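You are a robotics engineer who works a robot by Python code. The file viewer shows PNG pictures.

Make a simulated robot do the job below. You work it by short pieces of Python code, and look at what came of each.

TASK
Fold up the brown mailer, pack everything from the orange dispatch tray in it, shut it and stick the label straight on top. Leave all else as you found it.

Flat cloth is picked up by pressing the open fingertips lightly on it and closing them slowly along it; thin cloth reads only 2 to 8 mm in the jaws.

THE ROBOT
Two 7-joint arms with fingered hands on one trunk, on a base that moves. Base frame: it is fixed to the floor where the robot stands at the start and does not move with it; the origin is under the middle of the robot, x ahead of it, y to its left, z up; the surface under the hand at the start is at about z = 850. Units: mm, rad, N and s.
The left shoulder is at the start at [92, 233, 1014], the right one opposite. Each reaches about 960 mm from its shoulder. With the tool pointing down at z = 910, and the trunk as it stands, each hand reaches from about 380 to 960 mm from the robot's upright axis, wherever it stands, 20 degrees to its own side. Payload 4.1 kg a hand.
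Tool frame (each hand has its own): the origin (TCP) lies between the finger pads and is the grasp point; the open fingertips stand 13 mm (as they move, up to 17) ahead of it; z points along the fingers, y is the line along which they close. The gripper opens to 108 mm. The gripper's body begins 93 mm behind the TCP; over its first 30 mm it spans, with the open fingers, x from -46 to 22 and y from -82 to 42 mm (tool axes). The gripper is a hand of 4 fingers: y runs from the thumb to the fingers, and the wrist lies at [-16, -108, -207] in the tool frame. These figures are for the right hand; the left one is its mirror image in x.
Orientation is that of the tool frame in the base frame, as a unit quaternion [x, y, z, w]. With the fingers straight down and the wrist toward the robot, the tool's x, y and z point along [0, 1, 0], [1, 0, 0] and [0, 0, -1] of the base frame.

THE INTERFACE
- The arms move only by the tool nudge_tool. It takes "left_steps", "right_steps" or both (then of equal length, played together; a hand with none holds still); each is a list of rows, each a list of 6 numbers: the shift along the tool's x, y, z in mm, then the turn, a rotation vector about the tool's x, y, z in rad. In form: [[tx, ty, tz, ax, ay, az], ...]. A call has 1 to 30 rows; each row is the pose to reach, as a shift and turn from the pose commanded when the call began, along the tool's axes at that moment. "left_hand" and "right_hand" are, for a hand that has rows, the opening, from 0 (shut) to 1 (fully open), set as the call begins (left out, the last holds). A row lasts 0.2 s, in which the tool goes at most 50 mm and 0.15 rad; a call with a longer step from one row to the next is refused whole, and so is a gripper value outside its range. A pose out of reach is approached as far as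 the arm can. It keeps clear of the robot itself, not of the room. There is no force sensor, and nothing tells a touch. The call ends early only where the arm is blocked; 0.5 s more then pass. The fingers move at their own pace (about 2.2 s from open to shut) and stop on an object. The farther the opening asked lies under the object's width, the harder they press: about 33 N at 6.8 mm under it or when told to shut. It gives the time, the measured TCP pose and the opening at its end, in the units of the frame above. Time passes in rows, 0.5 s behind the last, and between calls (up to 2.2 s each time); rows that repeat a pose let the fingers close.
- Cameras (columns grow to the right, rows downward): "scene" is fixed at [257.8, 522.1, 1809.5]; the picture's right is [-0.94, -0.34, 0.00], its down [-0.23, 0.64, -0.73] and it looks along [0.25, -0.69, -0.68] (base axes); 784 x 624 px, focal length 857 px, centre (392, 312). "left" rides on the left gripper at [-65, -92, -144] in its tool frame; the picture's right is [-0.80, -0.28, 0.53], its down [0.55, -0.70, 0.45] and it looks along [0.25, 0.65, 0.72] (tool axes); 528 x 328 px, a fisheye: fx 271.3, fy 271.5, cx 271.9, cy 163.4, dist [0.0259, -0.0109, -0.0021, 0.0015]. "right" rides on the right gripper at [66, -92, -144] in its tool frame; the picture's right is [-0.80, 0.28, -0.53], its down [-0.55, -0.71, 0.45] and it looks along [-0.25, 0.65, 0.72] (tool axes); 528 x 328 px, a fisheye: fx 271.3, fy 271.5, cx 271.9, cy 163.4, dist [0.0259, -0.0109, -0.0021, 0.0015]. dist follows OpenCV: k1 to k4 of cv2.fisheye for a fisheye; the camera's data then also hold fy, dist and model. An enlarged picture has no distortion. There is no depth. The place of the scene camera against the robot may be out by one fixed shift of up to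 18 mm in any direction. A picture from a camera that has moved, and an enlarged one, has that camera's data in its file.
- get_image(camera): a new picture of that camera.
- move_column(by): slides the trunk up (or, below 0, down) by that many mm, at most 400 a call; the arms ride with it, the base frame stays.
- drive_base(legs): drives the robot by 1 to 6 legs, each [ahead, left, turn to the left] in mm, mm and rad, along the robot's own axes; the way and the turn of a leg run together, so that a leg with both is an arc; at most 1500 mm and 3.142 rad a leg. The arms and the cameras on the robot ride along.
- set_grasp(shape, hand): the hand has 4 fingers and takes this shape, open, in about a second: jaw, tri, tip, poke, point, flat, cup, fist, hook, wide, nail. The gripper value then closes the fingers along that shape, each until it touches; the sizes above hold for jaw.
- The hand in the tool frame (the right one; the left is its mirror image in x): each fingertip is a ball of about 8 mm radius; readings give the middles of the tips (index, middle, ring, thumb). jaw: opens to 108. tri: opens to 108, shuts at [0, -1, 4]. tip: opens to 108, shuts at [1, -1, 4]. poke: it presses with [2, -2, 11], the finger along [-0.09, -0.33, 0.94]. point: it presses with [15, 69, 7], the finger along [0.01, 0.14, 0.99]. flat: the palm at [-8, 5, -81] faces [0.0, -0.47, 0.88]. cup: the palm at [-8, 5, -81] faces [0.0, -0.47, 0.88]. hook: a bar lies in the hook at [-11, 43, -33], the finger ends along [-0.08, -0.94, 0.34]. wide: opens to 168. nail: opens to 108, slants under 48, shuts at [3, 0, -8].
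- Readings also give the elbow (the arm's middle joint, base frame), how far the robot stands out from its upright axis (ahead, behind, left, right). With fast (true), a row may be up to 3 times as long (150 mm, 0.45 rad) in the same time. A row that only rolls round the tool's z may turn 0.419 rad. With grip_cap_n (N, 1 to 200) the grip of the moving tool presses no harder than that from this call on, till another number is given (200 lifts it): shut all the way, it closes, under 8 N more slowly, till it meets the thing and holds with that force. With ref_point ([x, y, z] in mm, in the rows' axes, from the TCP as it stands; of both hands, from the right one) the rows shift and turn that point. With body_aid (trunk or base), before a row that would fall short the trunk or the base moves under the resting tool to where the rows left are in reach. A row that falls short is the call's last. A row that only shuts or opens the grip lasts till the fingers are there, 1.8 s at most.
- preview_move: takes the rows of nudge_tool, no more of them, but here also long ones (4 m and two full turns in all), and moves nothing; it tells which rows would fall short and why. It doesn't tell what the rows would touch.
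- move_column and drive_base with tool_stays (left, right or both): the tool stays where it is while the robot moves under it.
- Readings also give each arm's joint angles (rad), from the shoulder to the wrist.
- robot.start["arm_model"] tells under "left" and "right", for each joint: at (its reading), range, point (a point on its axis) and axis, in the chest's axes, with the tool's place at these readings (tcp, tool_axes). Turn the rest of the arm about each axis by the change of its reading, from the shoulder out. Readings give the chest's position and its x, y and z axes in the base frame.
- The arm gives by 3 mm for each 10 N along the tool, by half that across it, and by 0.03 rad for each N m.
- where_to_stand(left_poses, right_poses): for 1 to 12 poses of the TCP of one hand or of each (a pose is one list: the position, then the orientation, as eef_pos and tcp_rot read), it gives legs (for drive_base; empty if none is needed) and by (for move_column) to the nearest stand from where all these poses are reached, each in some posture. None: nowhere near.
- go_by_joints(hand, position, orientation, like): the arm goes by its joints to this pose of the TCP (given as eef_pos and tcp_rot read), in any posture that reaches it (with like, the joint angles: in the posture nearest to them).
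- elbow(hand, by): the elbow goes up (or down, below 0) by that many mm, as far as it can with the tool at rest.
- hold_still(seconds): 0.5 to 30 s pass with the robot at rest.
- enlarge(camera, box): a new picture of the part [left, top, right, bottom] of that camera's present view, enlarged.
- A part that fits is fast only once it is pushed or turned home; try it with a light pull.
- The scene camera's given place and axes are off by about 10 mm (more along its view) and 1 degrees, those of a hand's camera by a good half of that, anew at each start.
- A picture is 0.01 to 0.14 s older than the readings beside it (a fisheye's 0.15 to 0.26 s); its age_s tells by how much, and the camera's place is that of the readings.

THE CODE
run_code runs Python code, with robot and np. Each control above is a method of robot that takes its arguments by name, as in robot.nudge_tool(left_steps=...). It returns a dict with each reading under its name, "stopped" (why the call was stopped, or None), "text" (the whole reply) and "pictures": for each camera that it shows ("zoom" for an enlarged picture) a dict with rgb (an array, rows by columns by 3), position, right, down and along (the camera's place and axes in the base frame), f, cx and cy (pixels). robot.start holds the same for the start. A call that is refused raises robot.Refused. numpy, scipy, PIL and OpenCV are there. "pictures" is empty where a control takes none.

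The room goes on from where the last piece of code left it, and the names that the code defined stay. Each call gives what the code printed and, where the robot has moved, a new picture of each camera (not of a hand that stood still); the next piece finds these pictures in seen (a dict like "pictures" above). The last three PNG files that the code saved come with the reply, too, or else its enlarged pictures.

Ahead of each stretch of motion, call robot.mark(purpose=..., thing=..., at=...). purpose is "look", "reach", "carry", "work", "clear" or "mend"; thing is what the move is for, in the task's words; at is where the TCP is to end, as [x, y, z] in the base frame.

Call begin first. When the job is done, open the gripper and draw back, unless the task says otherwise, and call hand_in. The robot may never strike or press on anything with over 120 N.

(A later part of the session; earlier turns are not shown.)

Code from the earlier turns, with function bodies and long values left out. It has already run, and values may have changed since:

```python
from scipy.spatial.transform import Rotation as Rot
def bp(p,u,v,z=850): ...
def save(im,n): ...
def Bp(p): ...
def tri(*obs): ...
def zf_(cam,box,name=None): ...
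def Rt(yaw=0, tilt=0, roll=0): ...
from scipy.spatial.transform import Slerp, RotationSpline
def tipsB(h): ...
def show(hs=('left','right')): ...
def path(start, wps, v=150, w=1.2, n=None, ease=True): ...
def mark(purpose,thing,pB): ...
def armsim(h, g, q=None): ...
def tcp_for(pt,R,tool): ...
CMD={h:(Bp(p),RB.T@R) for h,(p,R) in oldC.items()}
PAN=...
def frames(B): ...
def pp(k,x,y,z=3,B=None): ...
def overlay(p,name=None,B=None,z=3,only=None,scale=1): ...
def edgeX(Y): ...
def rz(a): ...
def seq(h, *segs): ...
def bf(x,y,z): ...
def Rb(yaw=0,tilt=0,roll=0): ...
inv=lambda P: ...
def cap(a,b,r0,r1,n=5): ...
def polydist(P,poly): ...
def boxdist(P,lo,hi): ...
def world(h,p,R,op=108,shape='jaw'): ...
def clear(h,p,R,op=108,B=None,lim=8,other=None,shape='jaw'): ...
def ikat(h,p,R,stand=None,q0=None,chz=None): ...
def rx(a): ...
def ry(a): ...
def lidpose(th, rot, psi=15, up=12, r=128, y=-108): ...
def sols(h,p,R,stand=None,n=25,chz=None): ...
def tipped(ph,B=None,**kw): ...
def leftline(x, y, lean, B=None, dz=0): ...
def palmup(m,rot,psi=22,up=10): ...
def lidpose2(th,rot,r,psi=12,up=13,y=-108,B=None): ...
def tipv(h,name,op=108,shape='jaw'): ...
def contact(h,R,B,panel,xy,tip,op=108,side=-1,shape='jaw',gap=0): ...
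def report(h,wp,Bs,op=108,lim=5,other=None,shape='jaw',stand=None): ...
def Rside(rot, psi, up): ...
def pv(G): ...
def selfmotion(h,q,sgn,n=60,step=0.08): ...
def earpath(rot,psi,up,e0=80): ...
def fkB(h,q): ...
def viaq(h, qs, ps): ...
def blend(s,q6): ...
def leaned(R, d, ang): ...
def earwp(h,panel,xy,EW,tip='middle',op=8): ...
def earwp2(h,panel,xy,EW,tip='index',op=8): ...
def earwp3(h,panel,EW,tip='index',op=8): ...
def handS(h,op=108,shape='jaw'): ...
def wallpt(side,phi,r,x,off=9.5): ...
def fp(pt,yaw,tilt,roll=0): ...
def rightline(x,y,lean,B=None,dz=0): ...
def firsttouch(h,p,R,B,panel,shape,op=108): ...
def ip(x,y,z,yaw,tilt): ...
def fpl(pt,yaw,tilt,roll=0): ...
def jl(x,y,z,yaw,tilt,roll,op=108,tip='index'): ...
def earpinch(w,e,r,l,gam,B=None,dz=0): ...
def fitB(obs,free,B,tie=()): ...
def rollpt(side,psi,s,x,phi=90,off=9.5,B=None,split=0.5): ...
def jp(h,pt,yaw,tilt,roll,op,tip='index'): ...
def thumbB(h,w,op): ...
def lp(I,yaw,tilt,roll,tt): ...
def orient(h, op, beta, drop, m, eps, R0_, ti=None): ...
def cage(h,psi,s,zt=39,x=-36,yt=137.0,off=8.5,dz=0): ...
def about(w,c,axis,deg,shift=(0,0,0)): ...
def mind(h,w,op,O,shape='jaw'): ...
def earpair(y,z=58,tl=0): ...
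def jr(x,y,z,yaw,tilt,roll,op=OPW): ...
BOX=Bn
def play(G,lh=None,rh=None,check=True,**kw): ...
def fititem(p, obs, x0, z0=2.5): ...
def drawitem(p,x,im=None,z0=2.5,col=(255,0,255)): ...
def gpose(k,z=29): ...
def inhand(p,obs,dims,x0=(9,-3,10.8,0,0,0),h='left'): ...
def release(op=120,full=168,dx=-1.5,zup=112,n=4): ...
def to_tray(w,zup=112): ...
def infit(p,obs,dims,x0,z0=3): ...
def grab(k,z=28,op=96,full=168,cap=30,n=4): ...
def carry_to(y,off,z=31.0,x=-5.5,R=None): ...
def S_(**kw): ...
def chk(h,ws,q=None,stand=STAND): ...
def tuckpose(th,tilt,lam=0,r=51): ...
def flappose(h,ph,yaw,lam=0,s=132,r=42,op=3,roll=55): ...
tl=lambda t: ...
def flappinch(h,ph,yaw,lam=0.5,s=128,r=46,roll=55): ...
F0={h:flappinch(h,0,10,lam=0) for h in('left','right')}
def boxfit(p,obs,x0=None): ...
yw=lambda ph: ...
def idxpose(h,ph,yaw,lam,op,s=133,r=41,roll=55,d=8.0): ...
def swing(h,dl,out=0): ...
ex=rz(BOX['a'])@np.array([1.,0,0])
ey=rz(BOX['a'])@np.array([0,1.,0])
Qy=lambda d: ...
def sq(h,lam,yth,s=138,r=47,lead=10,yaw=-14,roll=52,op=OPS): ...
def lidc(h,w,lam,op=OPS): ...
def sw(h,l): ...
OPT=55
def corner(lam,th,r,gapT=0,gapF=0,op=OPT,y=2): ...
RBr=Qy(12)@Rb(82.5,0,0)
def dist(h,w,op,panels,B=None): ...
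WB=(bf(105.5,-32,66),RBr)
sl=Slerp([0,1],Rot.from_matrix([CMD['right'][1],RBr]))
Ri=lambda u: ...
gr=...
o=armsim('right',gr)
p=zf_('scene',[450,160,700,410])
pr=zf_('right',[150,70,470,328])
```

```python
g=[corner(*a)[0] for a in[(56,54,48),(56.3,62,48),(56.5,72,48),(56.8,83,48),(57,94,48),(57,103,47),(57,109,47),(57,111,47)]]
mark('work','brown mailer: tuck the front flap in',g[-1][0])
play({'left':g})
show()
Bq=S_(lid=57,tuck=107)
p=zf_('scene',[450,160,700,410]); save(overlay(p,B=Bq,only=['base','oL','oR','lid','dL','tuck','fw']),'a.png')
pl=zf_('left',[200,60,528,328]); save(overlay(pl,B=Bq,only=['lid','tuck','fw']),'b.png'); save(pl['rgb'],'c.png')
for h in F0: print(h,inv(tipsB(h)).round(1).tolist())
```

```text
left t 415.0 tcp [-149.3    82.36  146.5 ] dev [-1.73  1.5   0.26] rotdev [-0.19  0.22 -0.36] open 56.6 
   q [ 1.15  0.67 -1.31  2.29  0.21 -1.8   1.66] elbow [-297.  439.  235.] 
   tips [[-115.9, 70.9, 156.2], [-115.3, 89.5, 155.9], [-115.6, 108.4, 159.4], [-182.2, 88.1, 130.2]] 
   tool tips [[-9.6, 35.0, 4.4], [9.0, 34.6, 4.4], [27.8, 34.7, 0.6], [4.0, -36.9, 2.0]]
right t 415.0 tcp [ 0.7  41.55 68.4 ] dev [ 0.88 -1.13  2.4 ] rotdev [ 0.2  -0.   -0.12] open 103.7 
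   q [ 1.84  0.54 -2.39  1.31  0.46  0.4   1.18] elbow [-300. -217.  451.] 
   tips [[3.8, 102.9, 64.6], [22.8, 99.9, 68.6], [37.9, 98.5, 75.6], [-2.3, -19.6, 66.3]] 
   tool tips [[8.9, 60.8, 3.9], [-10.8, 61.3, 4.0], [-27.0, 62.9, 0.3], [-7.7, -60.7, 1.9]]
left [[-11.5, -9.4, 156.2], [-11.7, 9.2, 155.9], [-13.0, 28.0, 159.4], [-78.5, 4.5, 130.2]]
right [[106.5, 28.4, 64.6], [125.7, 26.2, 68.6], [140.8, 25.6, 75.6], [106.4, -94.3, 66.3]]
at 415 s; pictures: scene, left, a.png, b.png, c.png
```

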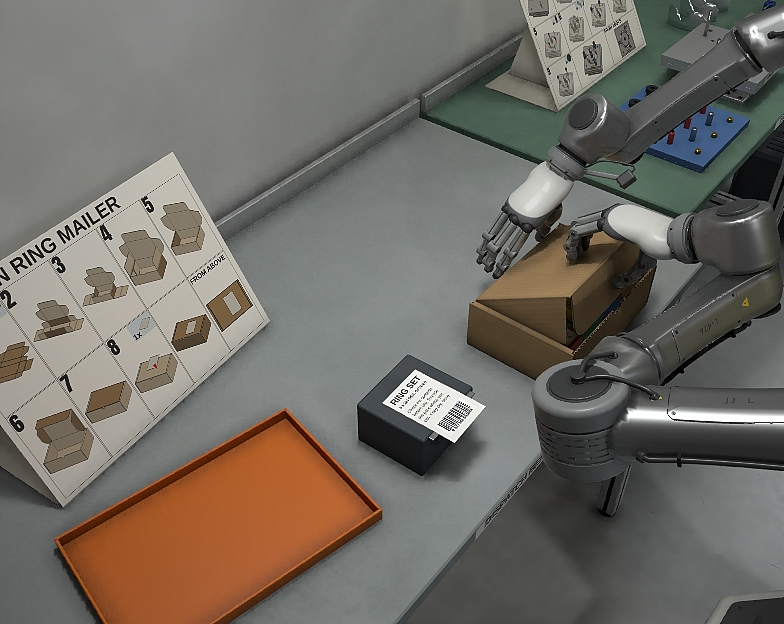

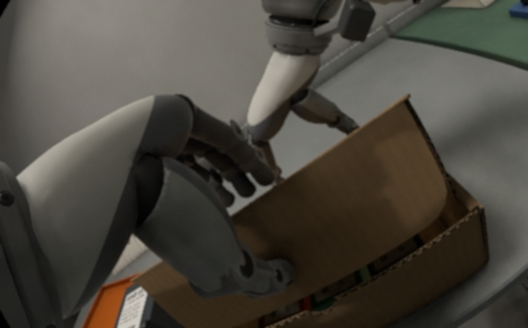

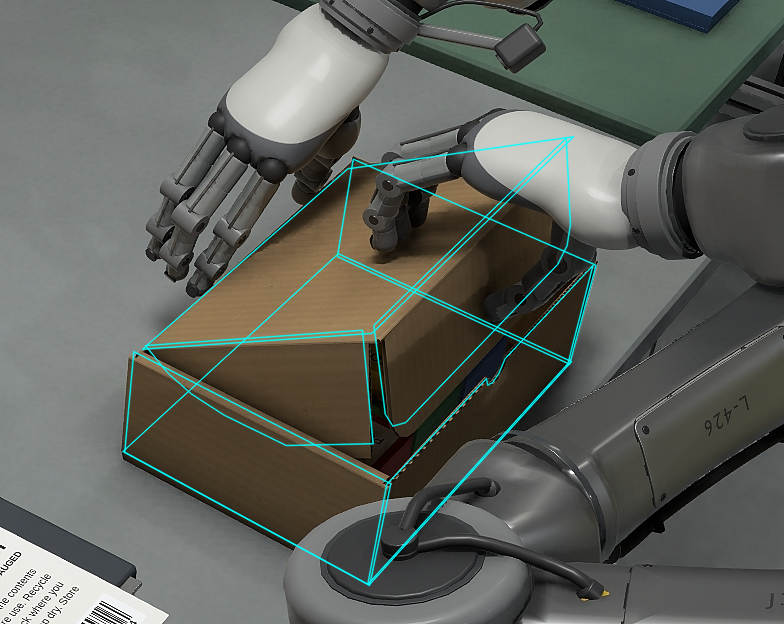

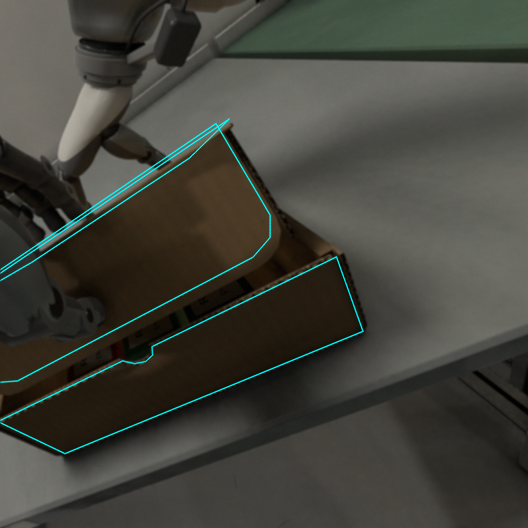

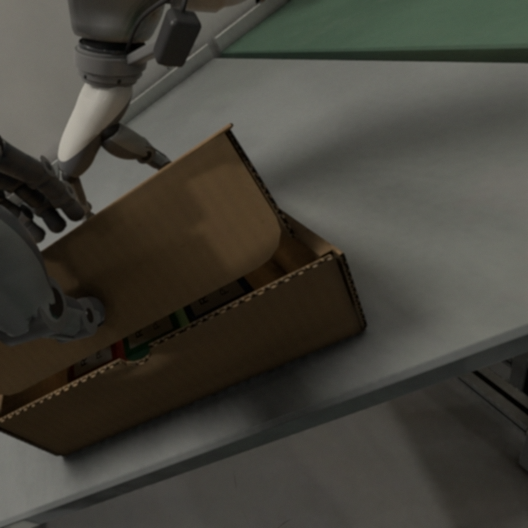

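```python
p2=zf_('scene',[545,280,615,365]); save(p2['rgb'],'a.png')
Bf=fitB([(p,'lid',(340.7,117.5,0),(380,338)),(pl,'lid',(340.7,-117.5,0),(232,124)),(pl,'tuck',(400,-111,0),(281,230)),(pl,'tuck',(418,-92,0),(268,262)),(p,'tuck',(418,92,0),(412,433)),(p,'dL',(307.4,191.5,0),(374,456)),
   (p,'fw',(-170.2,126,1.5),(389,482)),(pl,'fw',(-170.2,-126,1.5),(338,254)),(pl,'fw',(-159,0,1.5),(140,359))],['x','y','a','lid','tuck'],S_(lid=59,tuck=104))
tip=pp('tuck',418,0,0,Bf); wall=pp('fw',-170.2,0,3,Bf); print(inv(tip).round(1),inv(wall).round(1))
```

```text
{'x': -102.8, 'y': 78.8, 'a': -2.2, 'lid': 59.8, 'tuck': 105.3} res [2.3 1.9 3.8 4.4 0.9 2.4 1.2 0.5 6.3]
[-80.1  -1.8  93.4] [-84.8  -1.8  83.4]
at 415 s; pictures: a.png
```

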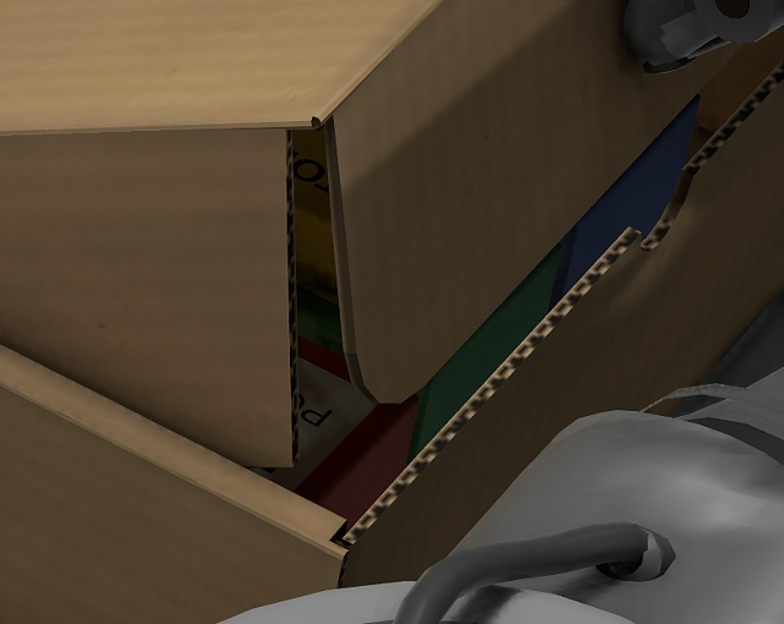

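```python
g=[corner(*a)[0] for a in[(58.5,112,46.5),(61,112.5,45),(64,112,43),(68,111,41),(71.5,109.5,38.5),(73,108.5,37.5)]]
print([inv(w[0]+w[1]@tipv('left','thumb',OPT)).round().tolist() for w in g])
play({'left':g})
show(['left'])
p=zf_('scene',[450,160,700,410],'a.png')
pl=zf_('left',[200,60,528,328],'c.png')
for h in F0: print(h,inv(tipsB(h)).round(1).tolist())
```

```text
[[-75.0, 2.0, 127.0], [-76.0, 2.0, 121.0], [-78.0, 2.0, 114.0], [-81.0, 2.0, 105.0], [-83.0, 2.0, 97.0], [-84.0, 2.0, 94.0]]
left t 416.7 tcp [-160.95   82.04  113.3 ] dev [-2.66  0.66  1.13] rotdev [-0.32 -0.46 -0.14] open 57.2 
   q [ 1.09  0.65 -1.43  2.28 -0.01 -1.8   1.72] elbow [-307.  440.  209.] 
   tips [[-128.4, 71.1, 127.5], [-126.1, 90.4, 126.3], [-128.9, 108.3, 129.4], [-191.7, 86.9, 92.6]] 
   tool tips [[-9.3, 35.8, 3.6], [10.1, 36.4, 5.1], [27.8, 34.7, 0.6], [3.4, -37.1, 3.2]]
left [[-23.9, -9.9, 127.5], [-22.6, 9.5, 126.3], [-26.2, 27.3, 129.4], [-87.9, 2.8, 92.6]]
right [[106.6, 28.4, 64.7], [125.8, 26.3, 68.7], [140.9, 25.7, 75.7], [106.5, -94.2, 66.4]]
at 417 s; pictures: scene, left, a.png, c.png
```

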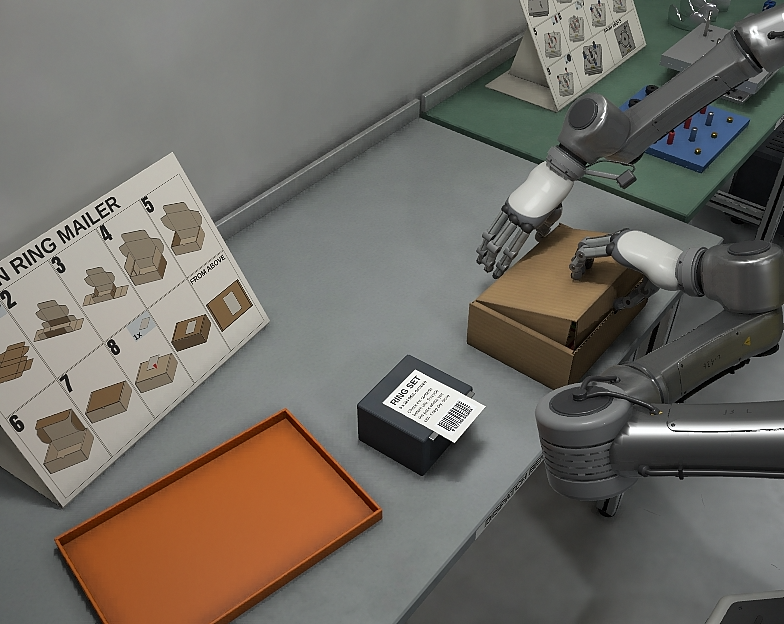

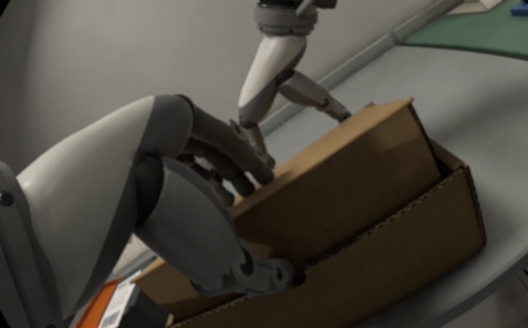

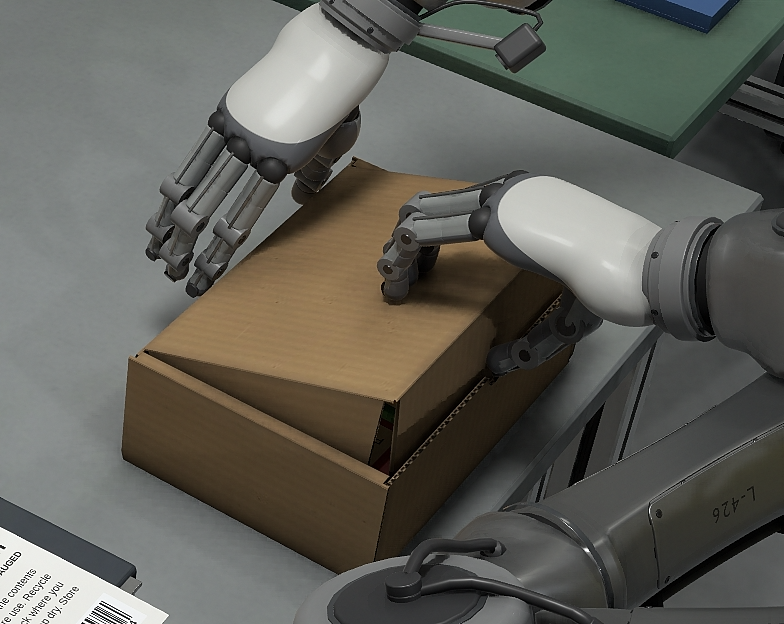

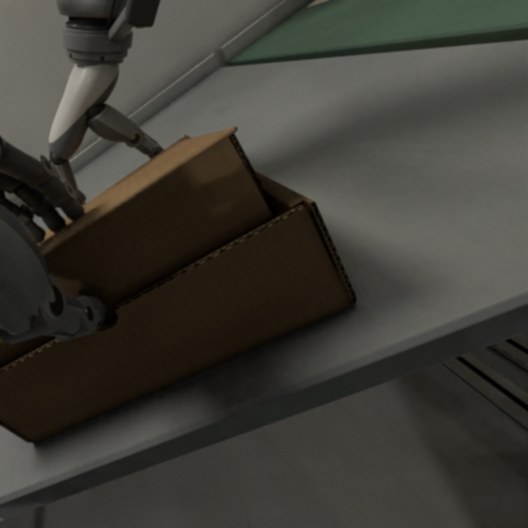

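```python
def onlid(lam,s,tilt,push=0,y=9.5):
    R=Rb(0,tilt,0); pt=pp('lid',170+s,y,1.5-9.2+push,S_(lid=lam)); return tcp_for(pt,R,tipv('left','middle',OPT)),R
sch=[(73.3,119,25),(73.8,121,19),(75.5,124,14),(78.5,127,11),(82,129,9),(86,131,8),(89,132,8),(90.5,132,8),(91.3,132,8)]
g=[onlid(*a) for a in sch]
for w,a in zip(g,sch): print(inv(w[0]).round(),inv(w[0]+w[1]@tipv('left','thumb',OPT)).round(),inv(w[0]+w[1]@tipv('left','middle',OPT)).round(1))
print(inv(CMD['left'][0]).round(),pv({'left':g}))
mark('work','brown mailer: press the lid shut',g[-1][0])
play({'left':g})
show(['left'])
p=zf_('scene',[450,200,670,410],'a.png')
pl=zf_('left',[200,60,528,328],'c.png')
pr=zf_('right',[100,0,428,328],'b.png')
for h in F0: print(h,inv(tipsB(h)).round(1).tolist())
```

```text
[-57.  -1. 114.] [-88.   3.  98.] [-24.1   9.5 125.2]
[-61.  -1. 117.] [-93.   3. 104.] [-26.4   9.5 124.8]
[-65.  -0. 118.] [-99.   3. 107.] [-30.5   9.5 122.1]
[-70.  -1. 114.] [-104.    3.  105.] [-35.3   9.5 116.5]
[-74.  -0. 108.] [-108.    3.  100.] [-39.1   9.5 109.2]
[-78.  -1.  99.] [-112.    3.   93.] [-42.6   9.5 100.4]
[-79.  -0.  93.] [-114.    3.   86.] [-44.3   9.5  93.5]
[-80.  -0.  89.] [-114.    3.   82.] [-44.6   9.5  90.1]
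[-80.  -0.  87.] [-114.    3.   81.] [-44.6   9.5  88.2]
[-54.  -1. 112.] (True, 'every row is in reach')
left t 418.8 tcp [-182.42   84.29   89.4 ] dev [1.17 1.1  2.04] rotdev [ 0.03 -0.56 -0.13] open 55.0 
   q [ 1.08  0.64 -1.25  2.3   0.41 -1.81  1.66] elbow [-307.  441.  213.] 
   tips [[-147.3, 73.4, 90.9], [-147.2, 93.1, 90.6], [-146.6, 110.3, 94.0], [-215.9, 89.4, 81.1]] 
   tool tips [[-9.1, 35.5, 3.8], [10.6, 34.5, 4.0], [27.8, 34.7, 0.6], [3.4, -34.6, 3.2]]
left [[-42.9, -8.5, 90.9], [-43.8, 11.2, 90.6], [-44.1, 28.4, 94.0], [-112.3, 4.1, 81.1]]
right [[106.6, 28.3, 64.5], [125.8, 26.2, 68.5], [141.0, 25.6, 75.5], [106.5, -94.3, 66.2]]
at 419 s; pictures: scene, left, a.png, c.png, b.png
```

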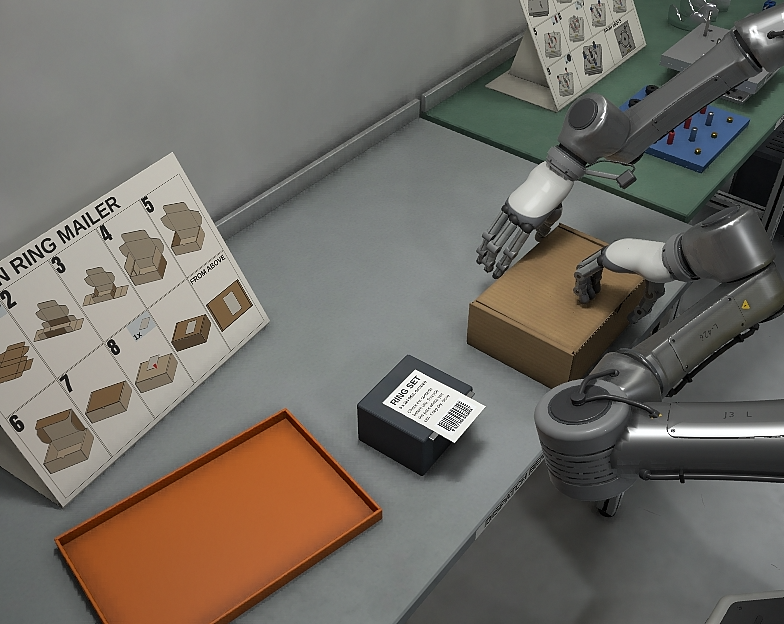

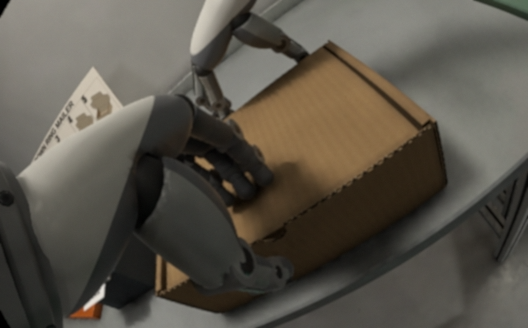

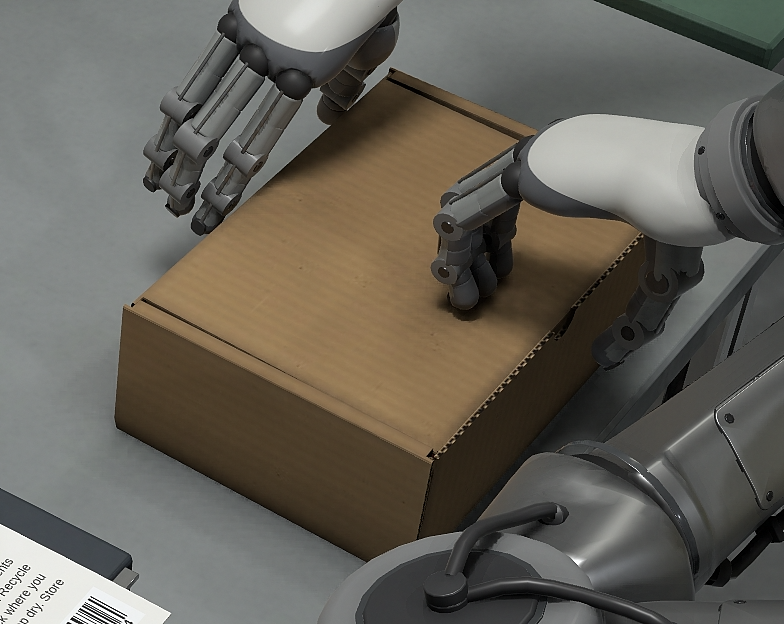

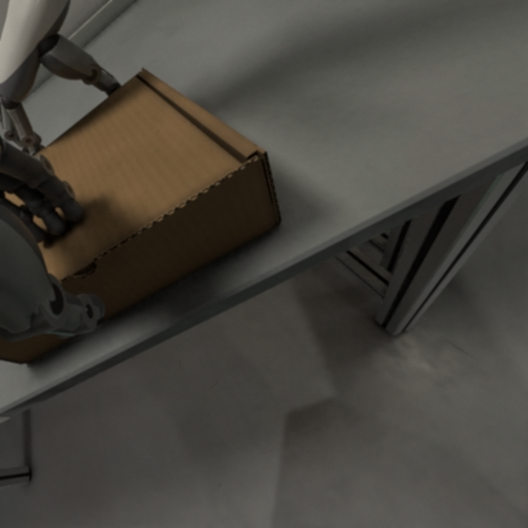

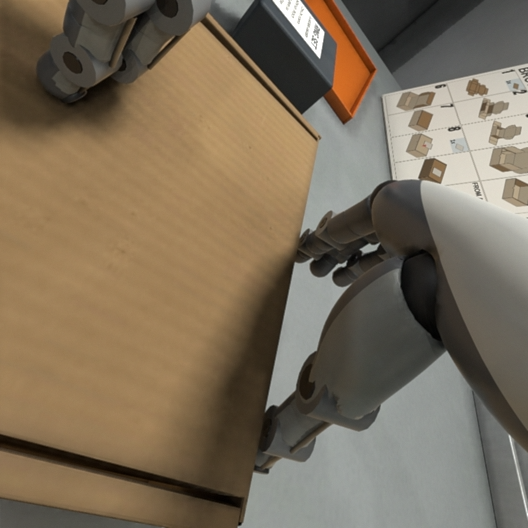

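```python
w=CMD['left']; wp=(w[0]+[0,0,-3.5],w[1])
play({'left':path(w,[wp],n=2)},check=False); show(['left']); print(inv(tipsB('left')).round(1).tolist())
RLb=Rt(0,80,0); preLab=(np.array([-178,393,82.]),RLb)
g=seq('left',([(wp[0]+[0,0,35],wp[1]),(np.array([-190,190,140.]),Rt(-2,35,0)),(np.array([-188,330,115.]),Rt(0,68,0)),preLab],dict(v=200)))
print(len(g),pv({'left':g}),[(i,c) for i,w_ in enumerate(g) for c in clear('left',*w_,50,B=S_(lid=90,tuck=90),lim=10)])
o=armsim('left',g+[(np.array([-125,393,75.]),RLb)]); print(o[-1][0].round(2),o[-1][3][3:].round().tolist())
```

```text
left t 419.4 tcp [-182.48   84.17   89.  ] dev [1.1  0.98 5.14] rotdev [-0.16 -0.99 -0.14] open 55.4 
   q [ 1.07  0.64 -1.26  2.29  0.41 -1.81  1.66] elbow [-308.  440.  210.] 
   tips [[-147.3, 73.3, 90.8], [-147.3, 93.0, 90.4], [-146.7, 110.2, 93.8], [-215.9, 89.3, 80.4]] 
   tool tips [[-9.1, 35.5, 3.8], [10.6, 34.5, 4.0], [27.8, 34.7, 0.6], [3.4, -34.6, 3.2]]
[[-43.0, -8.7, 90.8], [-43.9, 11.0, 90.4], [-44.2, 28.3, 93.8], [-112.3, 4.0, 80.4]]
12 (True, 'every row is in reach') [(0, 'indextip/lid 9'), (0, 'middletip/lid 9')]
[ 0.39  1.14 -1.15  1.75 -1.43 -1.33  2.45] [[-522.0, 640.0, 167.0], [-452.0, 599.0, 93.0], [-348.0, 409.0, 4.0], [-299.0, 409.0, 29.0]]
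at 419 s; pictures: scene
```

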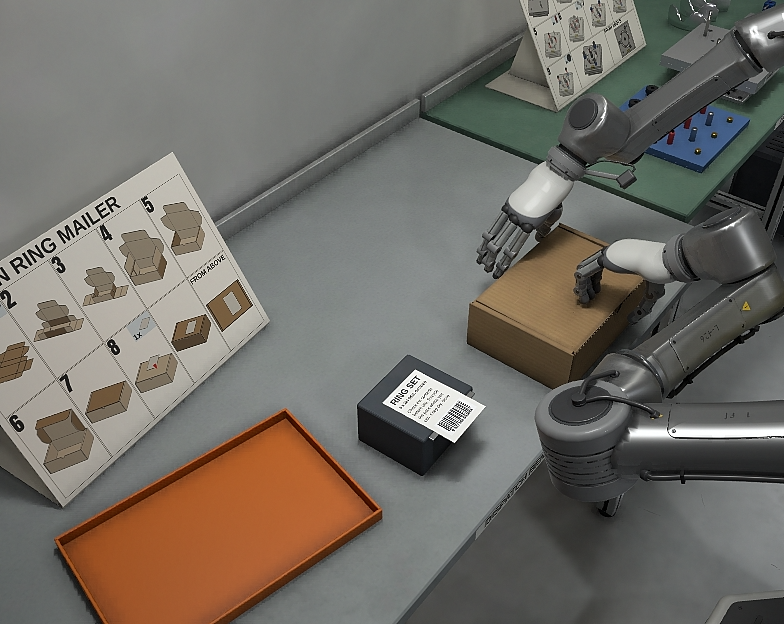

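```python
mark('clear','brown mailer',wp[0]+[0,0,40])
play({'left':path(CMD['left'],[(wp[0]+[-2,4,42],wp[1])],n=3)})
robot.hold_still if False else None
p=zf_('scene',[450,200,670,410],'a.png')
pl=zf_('left',[200,60,528,328],'c.png')
```

```text
at 420 s; pictures: scene, left, a.png, c.png
```

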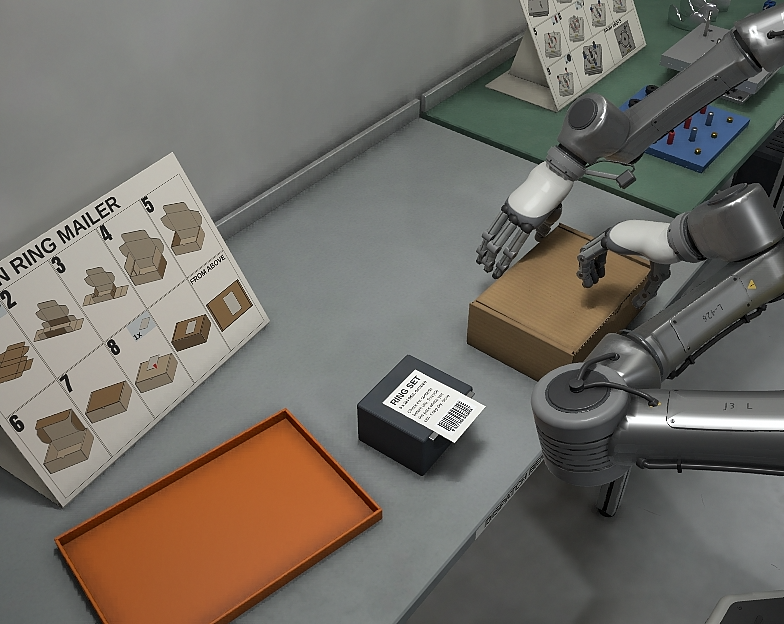

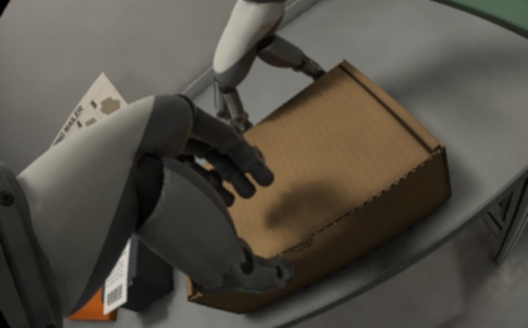

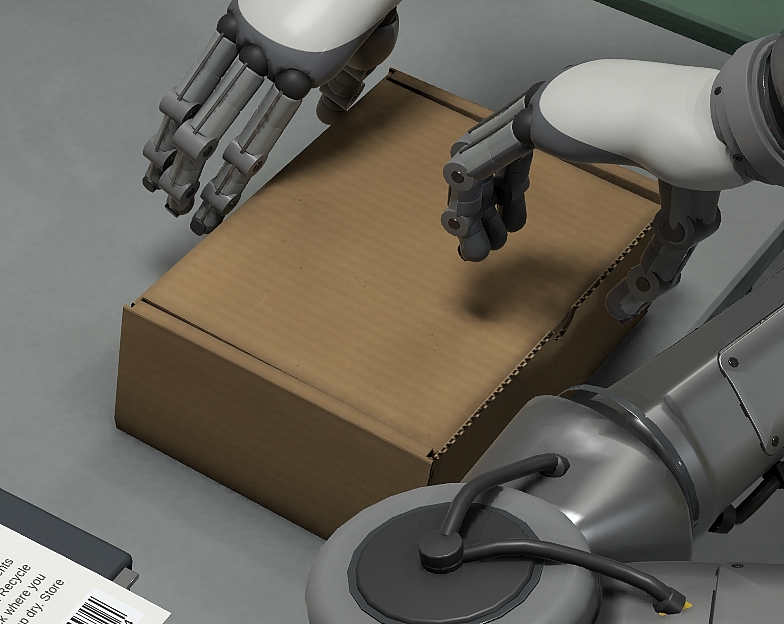

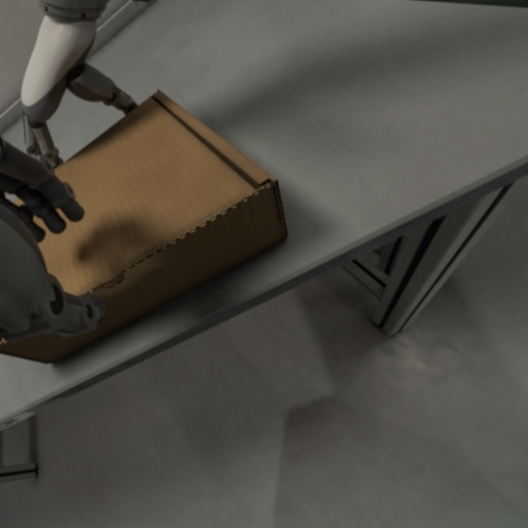

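```python
BOX.update(lid=90,tuck=90,dL=90,dR=90)
plab=zf_('scene',[350,345,500,485],'a.png')
g=path(CMD['left'],[(np.array([-190,190,140.]),Rt(-2,35,0)),(np.array([-188,330,115.]),Rt(0,68,0)),preLab],v=200)
print([(i,c) for i,w_ in enumerate(g) for c in clear('left',*w_,50,lim=10)])
mark('reach','label',[-125,393,75])
play({'left':g},lh=34/168)
show(['left'])
pl=zf_('left',[200,110,400,310],'c.png')
p=zf_('scene',[450,200,670,410],'b.png')
```

```text
[]
left t 423.6 tcp [-177.69  395.4    79.8 ] dev [ 0.31  2.4  -2.2 ] rotdev [-0.19  0.08 -0.4 ] open 32.8 
   q [ 0.58  1.25 -1.56  1.9  -1.36 -1.63  2.44] elbow [-498.  649.  222.] 
   tips [[-168.7, 386.7, 102.7], [-170.1, 404.9, 103.8], [-172.6, 422.3, 105.7], [-178.9, 397.1, 54.4]] 
   tool tips [[-8.7, 24.1, 4.9], [9.5, 25.0, 3.2], [26.9, 26.5, 0.3], [1.8, -25.2, 3.2]]
at 424 s; pictures: scene, left, a.png, c.png, b.png
```

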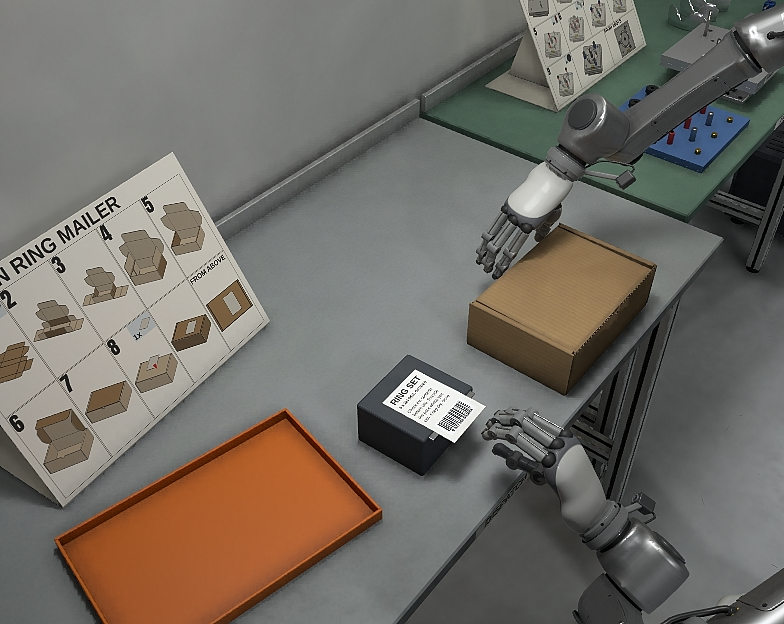

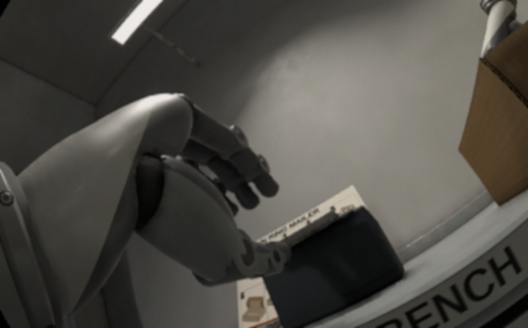

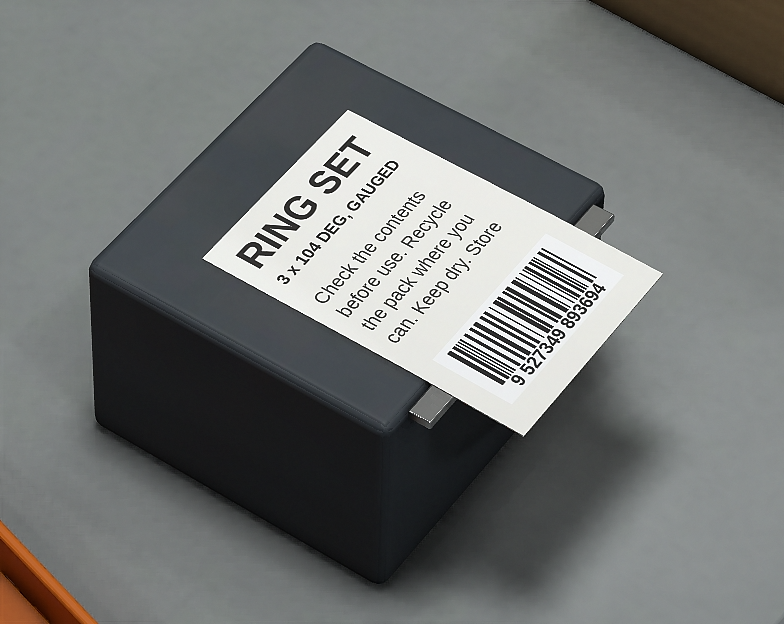

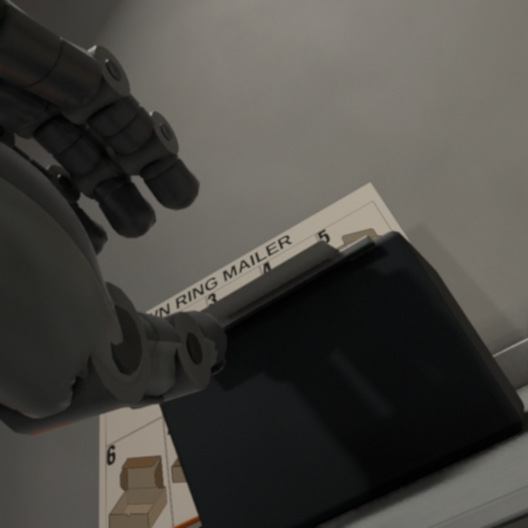

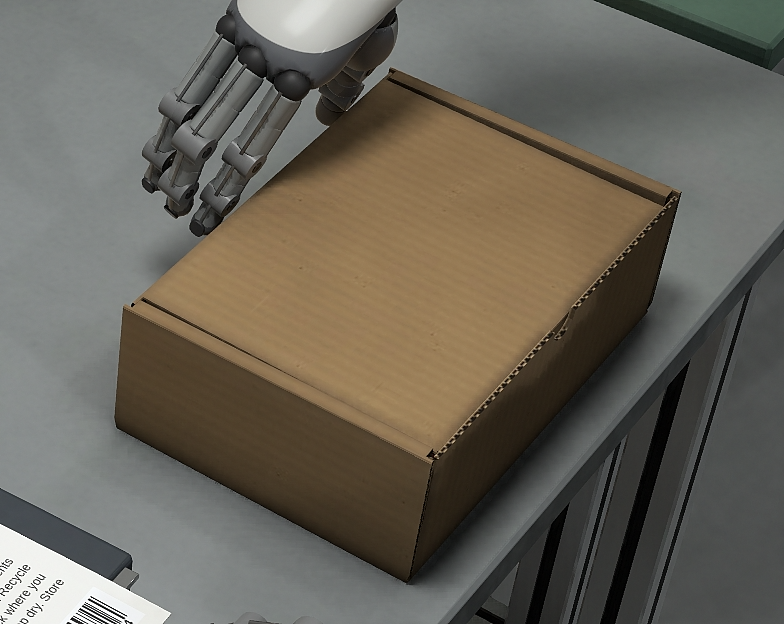

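```python
c=Bp(tri((plab,662,273),(pl,321,240))); print('nearR',c.round(1),'bar',Bp(tri((plab,614,216),(pl,371,236))).round(1))
LAB=np.array([Bp(bp(plab,*uv,850+c[2])) for uv in[(203.5,258.5),(347,110),(662.5,273),(524,435.5)]]); print(LAB.round(1))
print('label angle',np.degrees(np.arctan2(*(LAB[0]-LAB[3])[[1,0]])),np.degrees(np.arctan2(*(LAB[1]-LAB[2])[[1,0]])),np.degrees(np.arctan2(-(LAB[0]-LAB[1])[0],(LAB[0]-LAB[1])[1])),np.degrees(np.arctan2(-(LAB[3]-LAB[2])[0],(LAB[3]-LAB[2])[1])))
print('bar left',Bp(bp(plab,429,423,850+c[2]-1)).round(1))
xb=boxfit(p,[(1,1,1,(124,306)),(1,1,0,(115,427)),(-1,1,0,(408,583)),(-1,1,1,(430,461)),(1,-1,1,(393,68)),(-1,-1,1,(681,193)),(-1,-1,0,(648,312))])
LC=np.array([Bp(bp(p,*uv,850+z)) for uv,z in[((143,301),84.5),((391,80),84.5),((661,207),82.5),((433,450),82.5)]]); print(LC.round(1),LC.mean(0).round(1))
for i,j in((0,3),(1,2)): print(np.degrees(np.arctan2(*(LC[i]-LC[j])[[1,0]])).round(1))
for i,j in((0,1),(3,2)): print(np.degrees(np.arctan2(-(LC[i]-LC[j])[0],(LC[i]-LC[j])[1])).round(1))
```

```text
nearR [-134.   359.2   73.5] bar [-109.4  346.7   72.1]
[[ -20.6  434.3   73.5]
 [ -19.2  358.5   73.5]
 [-133.8  357.3   73.5]
 [-134.8  433.6   73.5]]
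label angle 0.4009900318340785 0.6030847833970545 1.015946513918186 0.7787495669571681
bar left [-110.   445.3   72.5]
[-104.1   79.7   -2.5] 2.0
[[ -16.4  197.4   84.5]
 [ -27.1  -42.4   84.5]
 [-193.4  -30.4   82.5]
 [-182.4  203.6   82.5]] [-104.8   82.    83.5]
-2.2
-4.2
-2.6
-2.7
at 424 s; pictures: none, as the robot has not moved
```

```python
RLb=Rt(0.7,83,0)
wl=(tcp_for([-121.5,395.5,75.0],RLb,[2,0,3.5])+[-0.3,-2.0,1.8],RLb)
print(wl[0].round(1),clear('left',*wl,34,lim=12))
mark('reach','label',wl[0])
play({'left':path(CMD['left'],[wl],n=5)})
show(['left'])
pl=zf_('left',[200,110,400,310],'c.png')
p=zf_('scene',[390,355,530,485],'a.png')
```

```text
[-125.2  391.5   77.2] []
left t 425.3 tcp [-124.61  392.31   74.9 ] dev [ 0.64  0.85 -2.33] rotdev [-0.28  0.08  0.16] open 32.8 
   q [ 0.62  1.17 -1.51  1.74 -1.33 -1.58  2.5 ] elbow [-477.  628.  203.] 
   tips [[-116.6, 383.8, 98.3], [-118.5, 402.0, 99.3], [-121.4, 419.4, 101.0], [-124.6, 394.0, 49.5]] 
   tool tips [[-8.7, 24.1, 4.9], [9.5, 25.0, 3.2], [26.9, 26.5, 0.3], [1.8, -25.2, 3.2]]
at 425 s; pictures: scene, left, c.png, a.png
```

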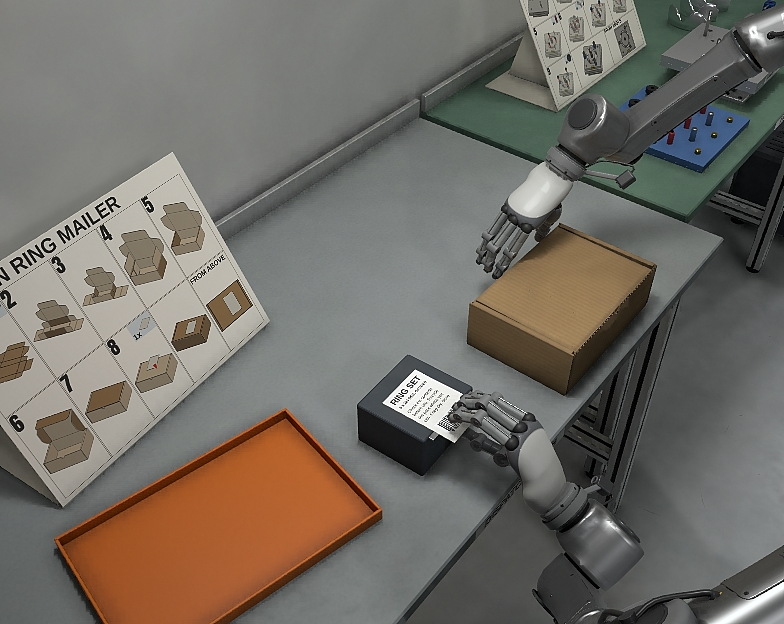

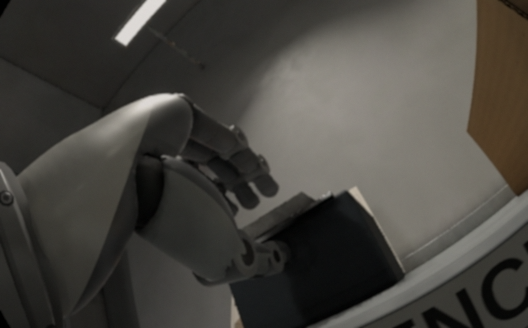

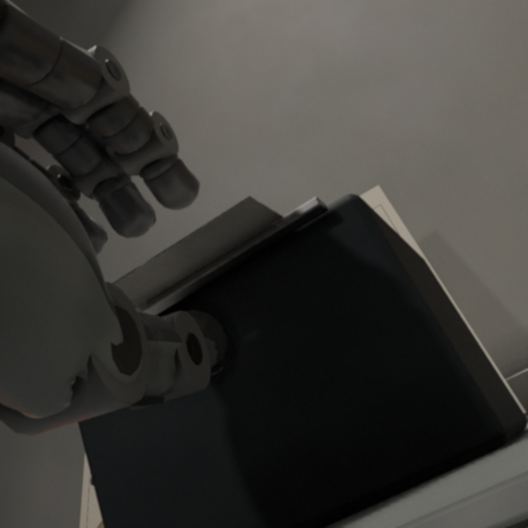

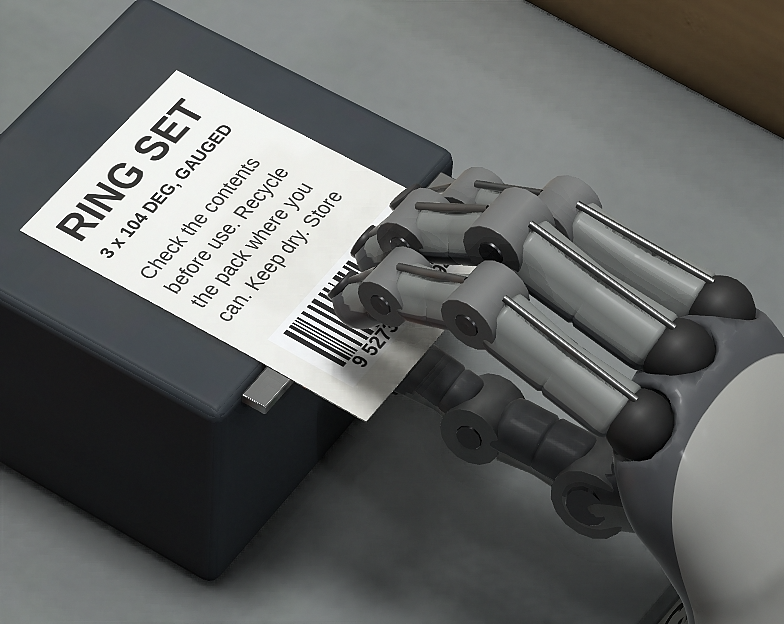

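```python
w=(wl[0]+[0,0,1.0],wl[1])
play({'left':[w]*5},lh=0.0,grip_cap_n=14,check=False)
show(['left'])
pl=zf_('left',[200,110,400,310],'c.png')
p=zf_('scene',[370,345,530,485],'a.png')
```

```text
left t 426.8 tcp [-125.27  392.73   78.4 ] dev [-0.02  1.27  0.17] rotdev [-0.28  0.08  0.16] open 0.2 
   q [ 0.62  1.17 -1.51  1.74 -1.33 -1.58  2.49] elbow [-477.  631.  207.] 
   tips [[-119.9, 383.5, 86.9], [-120.2, 403.1, 85.3], [-124.0, 419.9, 84.7], [-122.5, 391.7, 69.5]] 
   tool tips [[-9.3, 9.0, 4.2], [10.3, 7.5, 4.3], [27.1, 6.6, 0.9], [-1.0, -8.5, 3.8]]
at 427 s; pictures: scene, left, c.png, a.png
```

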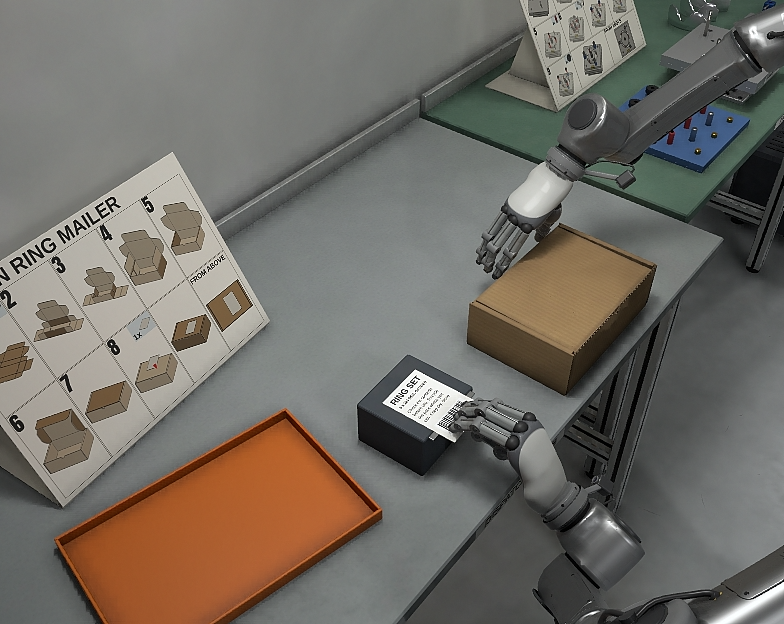

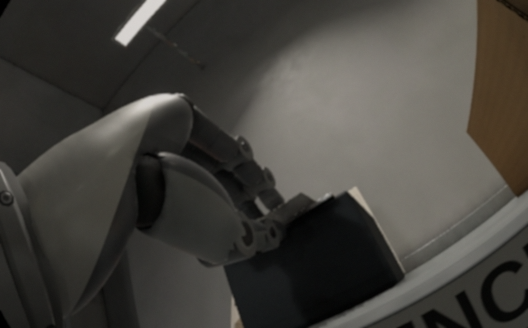

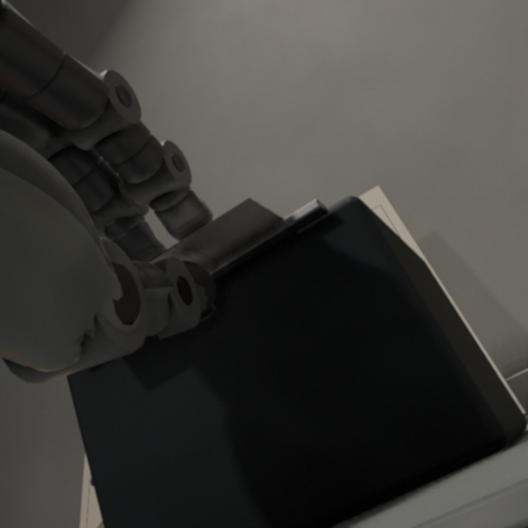

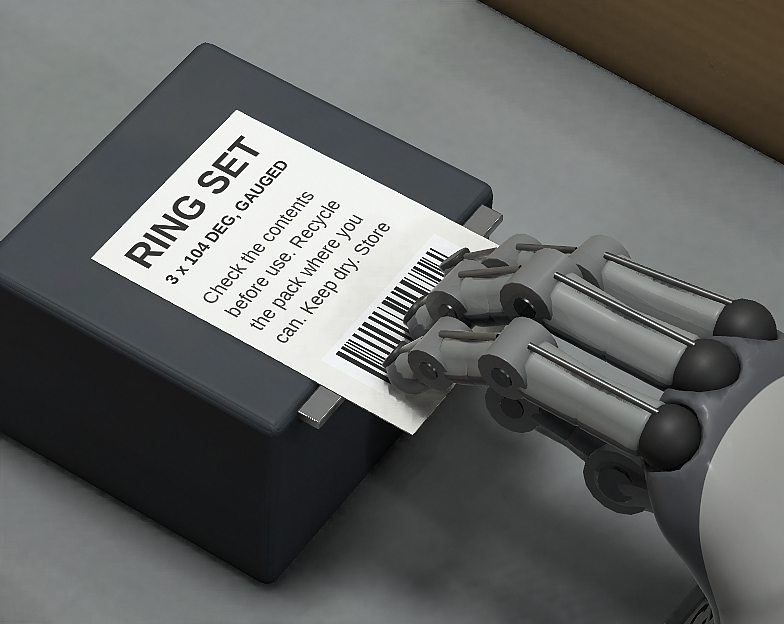

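```python
w1=(w[0]+[-12,0,14],w[1])
mark('carry','label',w1[0])
play({'left':path(CMD['left'],[w1],n=4)},check=False)
show(['left'])
pl=zf_('left',[200,110,400,310],'c.png')
p=zf_('scene',[370,345,530,485],'a.png')
```

```text
left t 428.1 tcp [-137.12  393.08   91.1 ] dev [ 0.13  1.62 -1.13] rotdev [-0.31  0.19  0.04] open 0.0 
   q [ 0.64  1.21 -1.53  1.81 -1.32 -1.6   2.46] elbow [-478.  637.  218.] 
   tips [[-131.4, 385.7, 97.6], [-132.2, 403.2, 95.3], [-137.0, 420.1, 92.8], [-134.5, 391.6, 86.0]] 
   tool tips [[-7.5, 7.1, 4.8], [10.0, 4.9, 4.5], [27.0, 1.9, 0.2], [-1.5, -4.7, 3.2]]
at 428 s; pictures: scene, left, c.png, a.png
```

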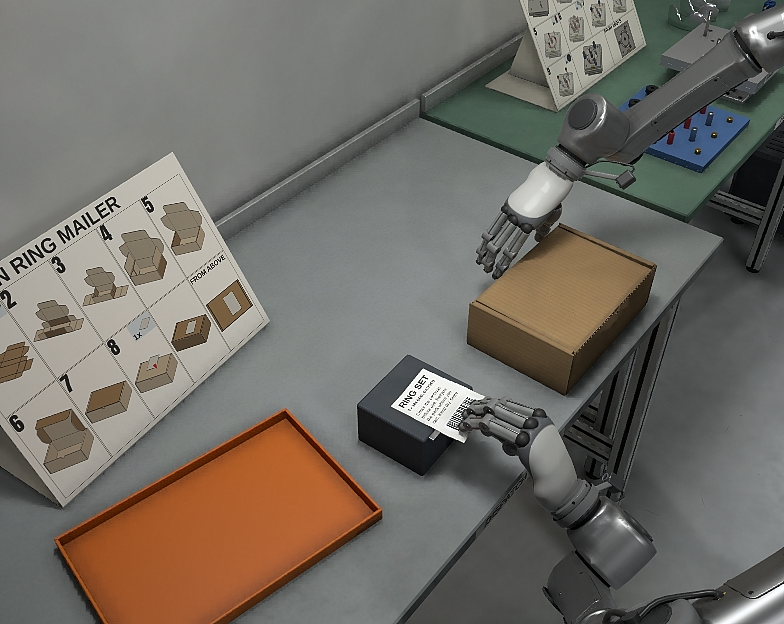

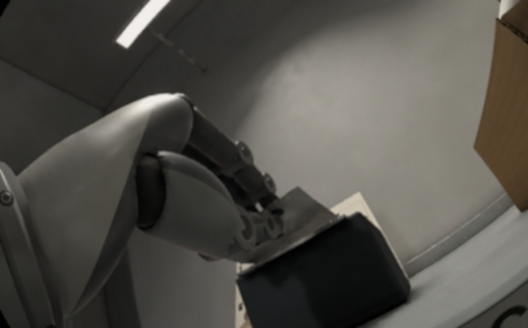

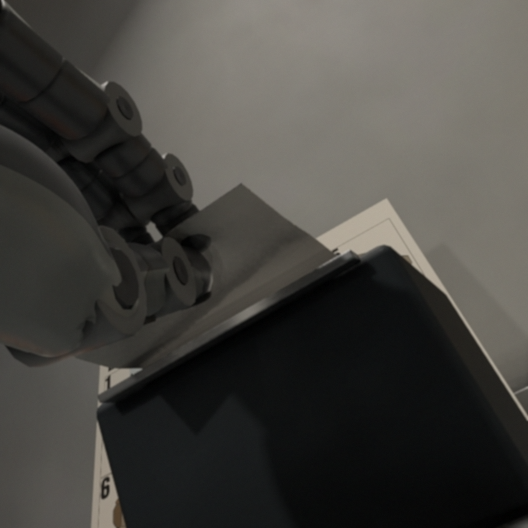

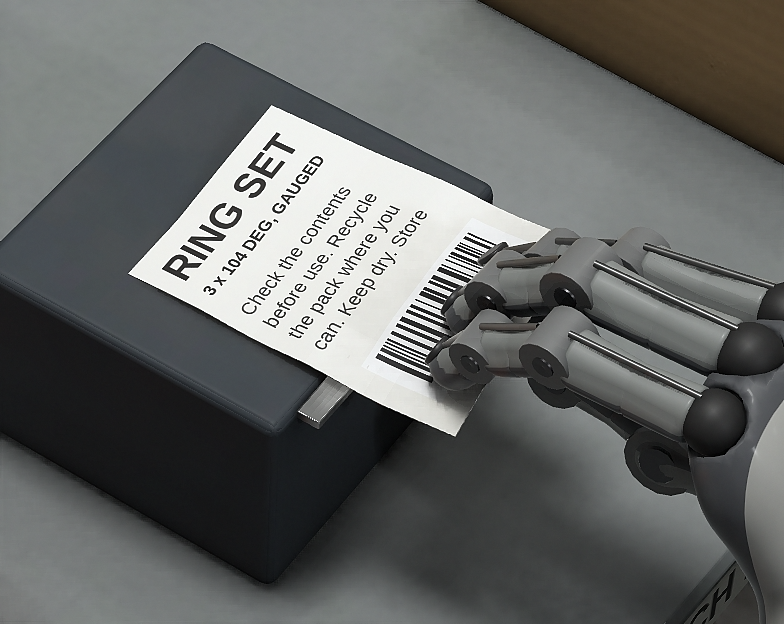

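```python
w2=(np.array([-150,345,145.]),Rt(0,80,0))
mark('carry','label',w2[0])
play({'left':path(CMD['left'],[(w1[0]+[-6,0,32],w1[1]),w2],v=100)})
show(['left'])
pl=zf_('left',[190,110,410,328],'c.png')
p=zf_('scene',[390,300,560,450],'a.png')
```

```text
left t 429.6 tcp [-148.92  347.32  143.4 ] dev [ 1.08  2.32 -1.6 ] rotdev [ 0.02 -0.25  0.17] open 0.0 
   q [ 0.69  1.23 -1.5   2.03 -1.25 -1.57  2.26] elbow [-470.  642.  236.] 
   tips [[-143.0, 339.8, 149.6], [-145.0, 355.8, 147.1], [-149.5, 374.4, 144.7], [-146.6, 345.8, 138.2]] 
   tool tips [[-7.5, 7.1, 4.8], [8.5, 4.3, 3.3], [27.1, 1.2, -0.7], [-1.5, -4.7, 3.2]]
at 430 s; pictures: scene, left, c.png, a.png
```

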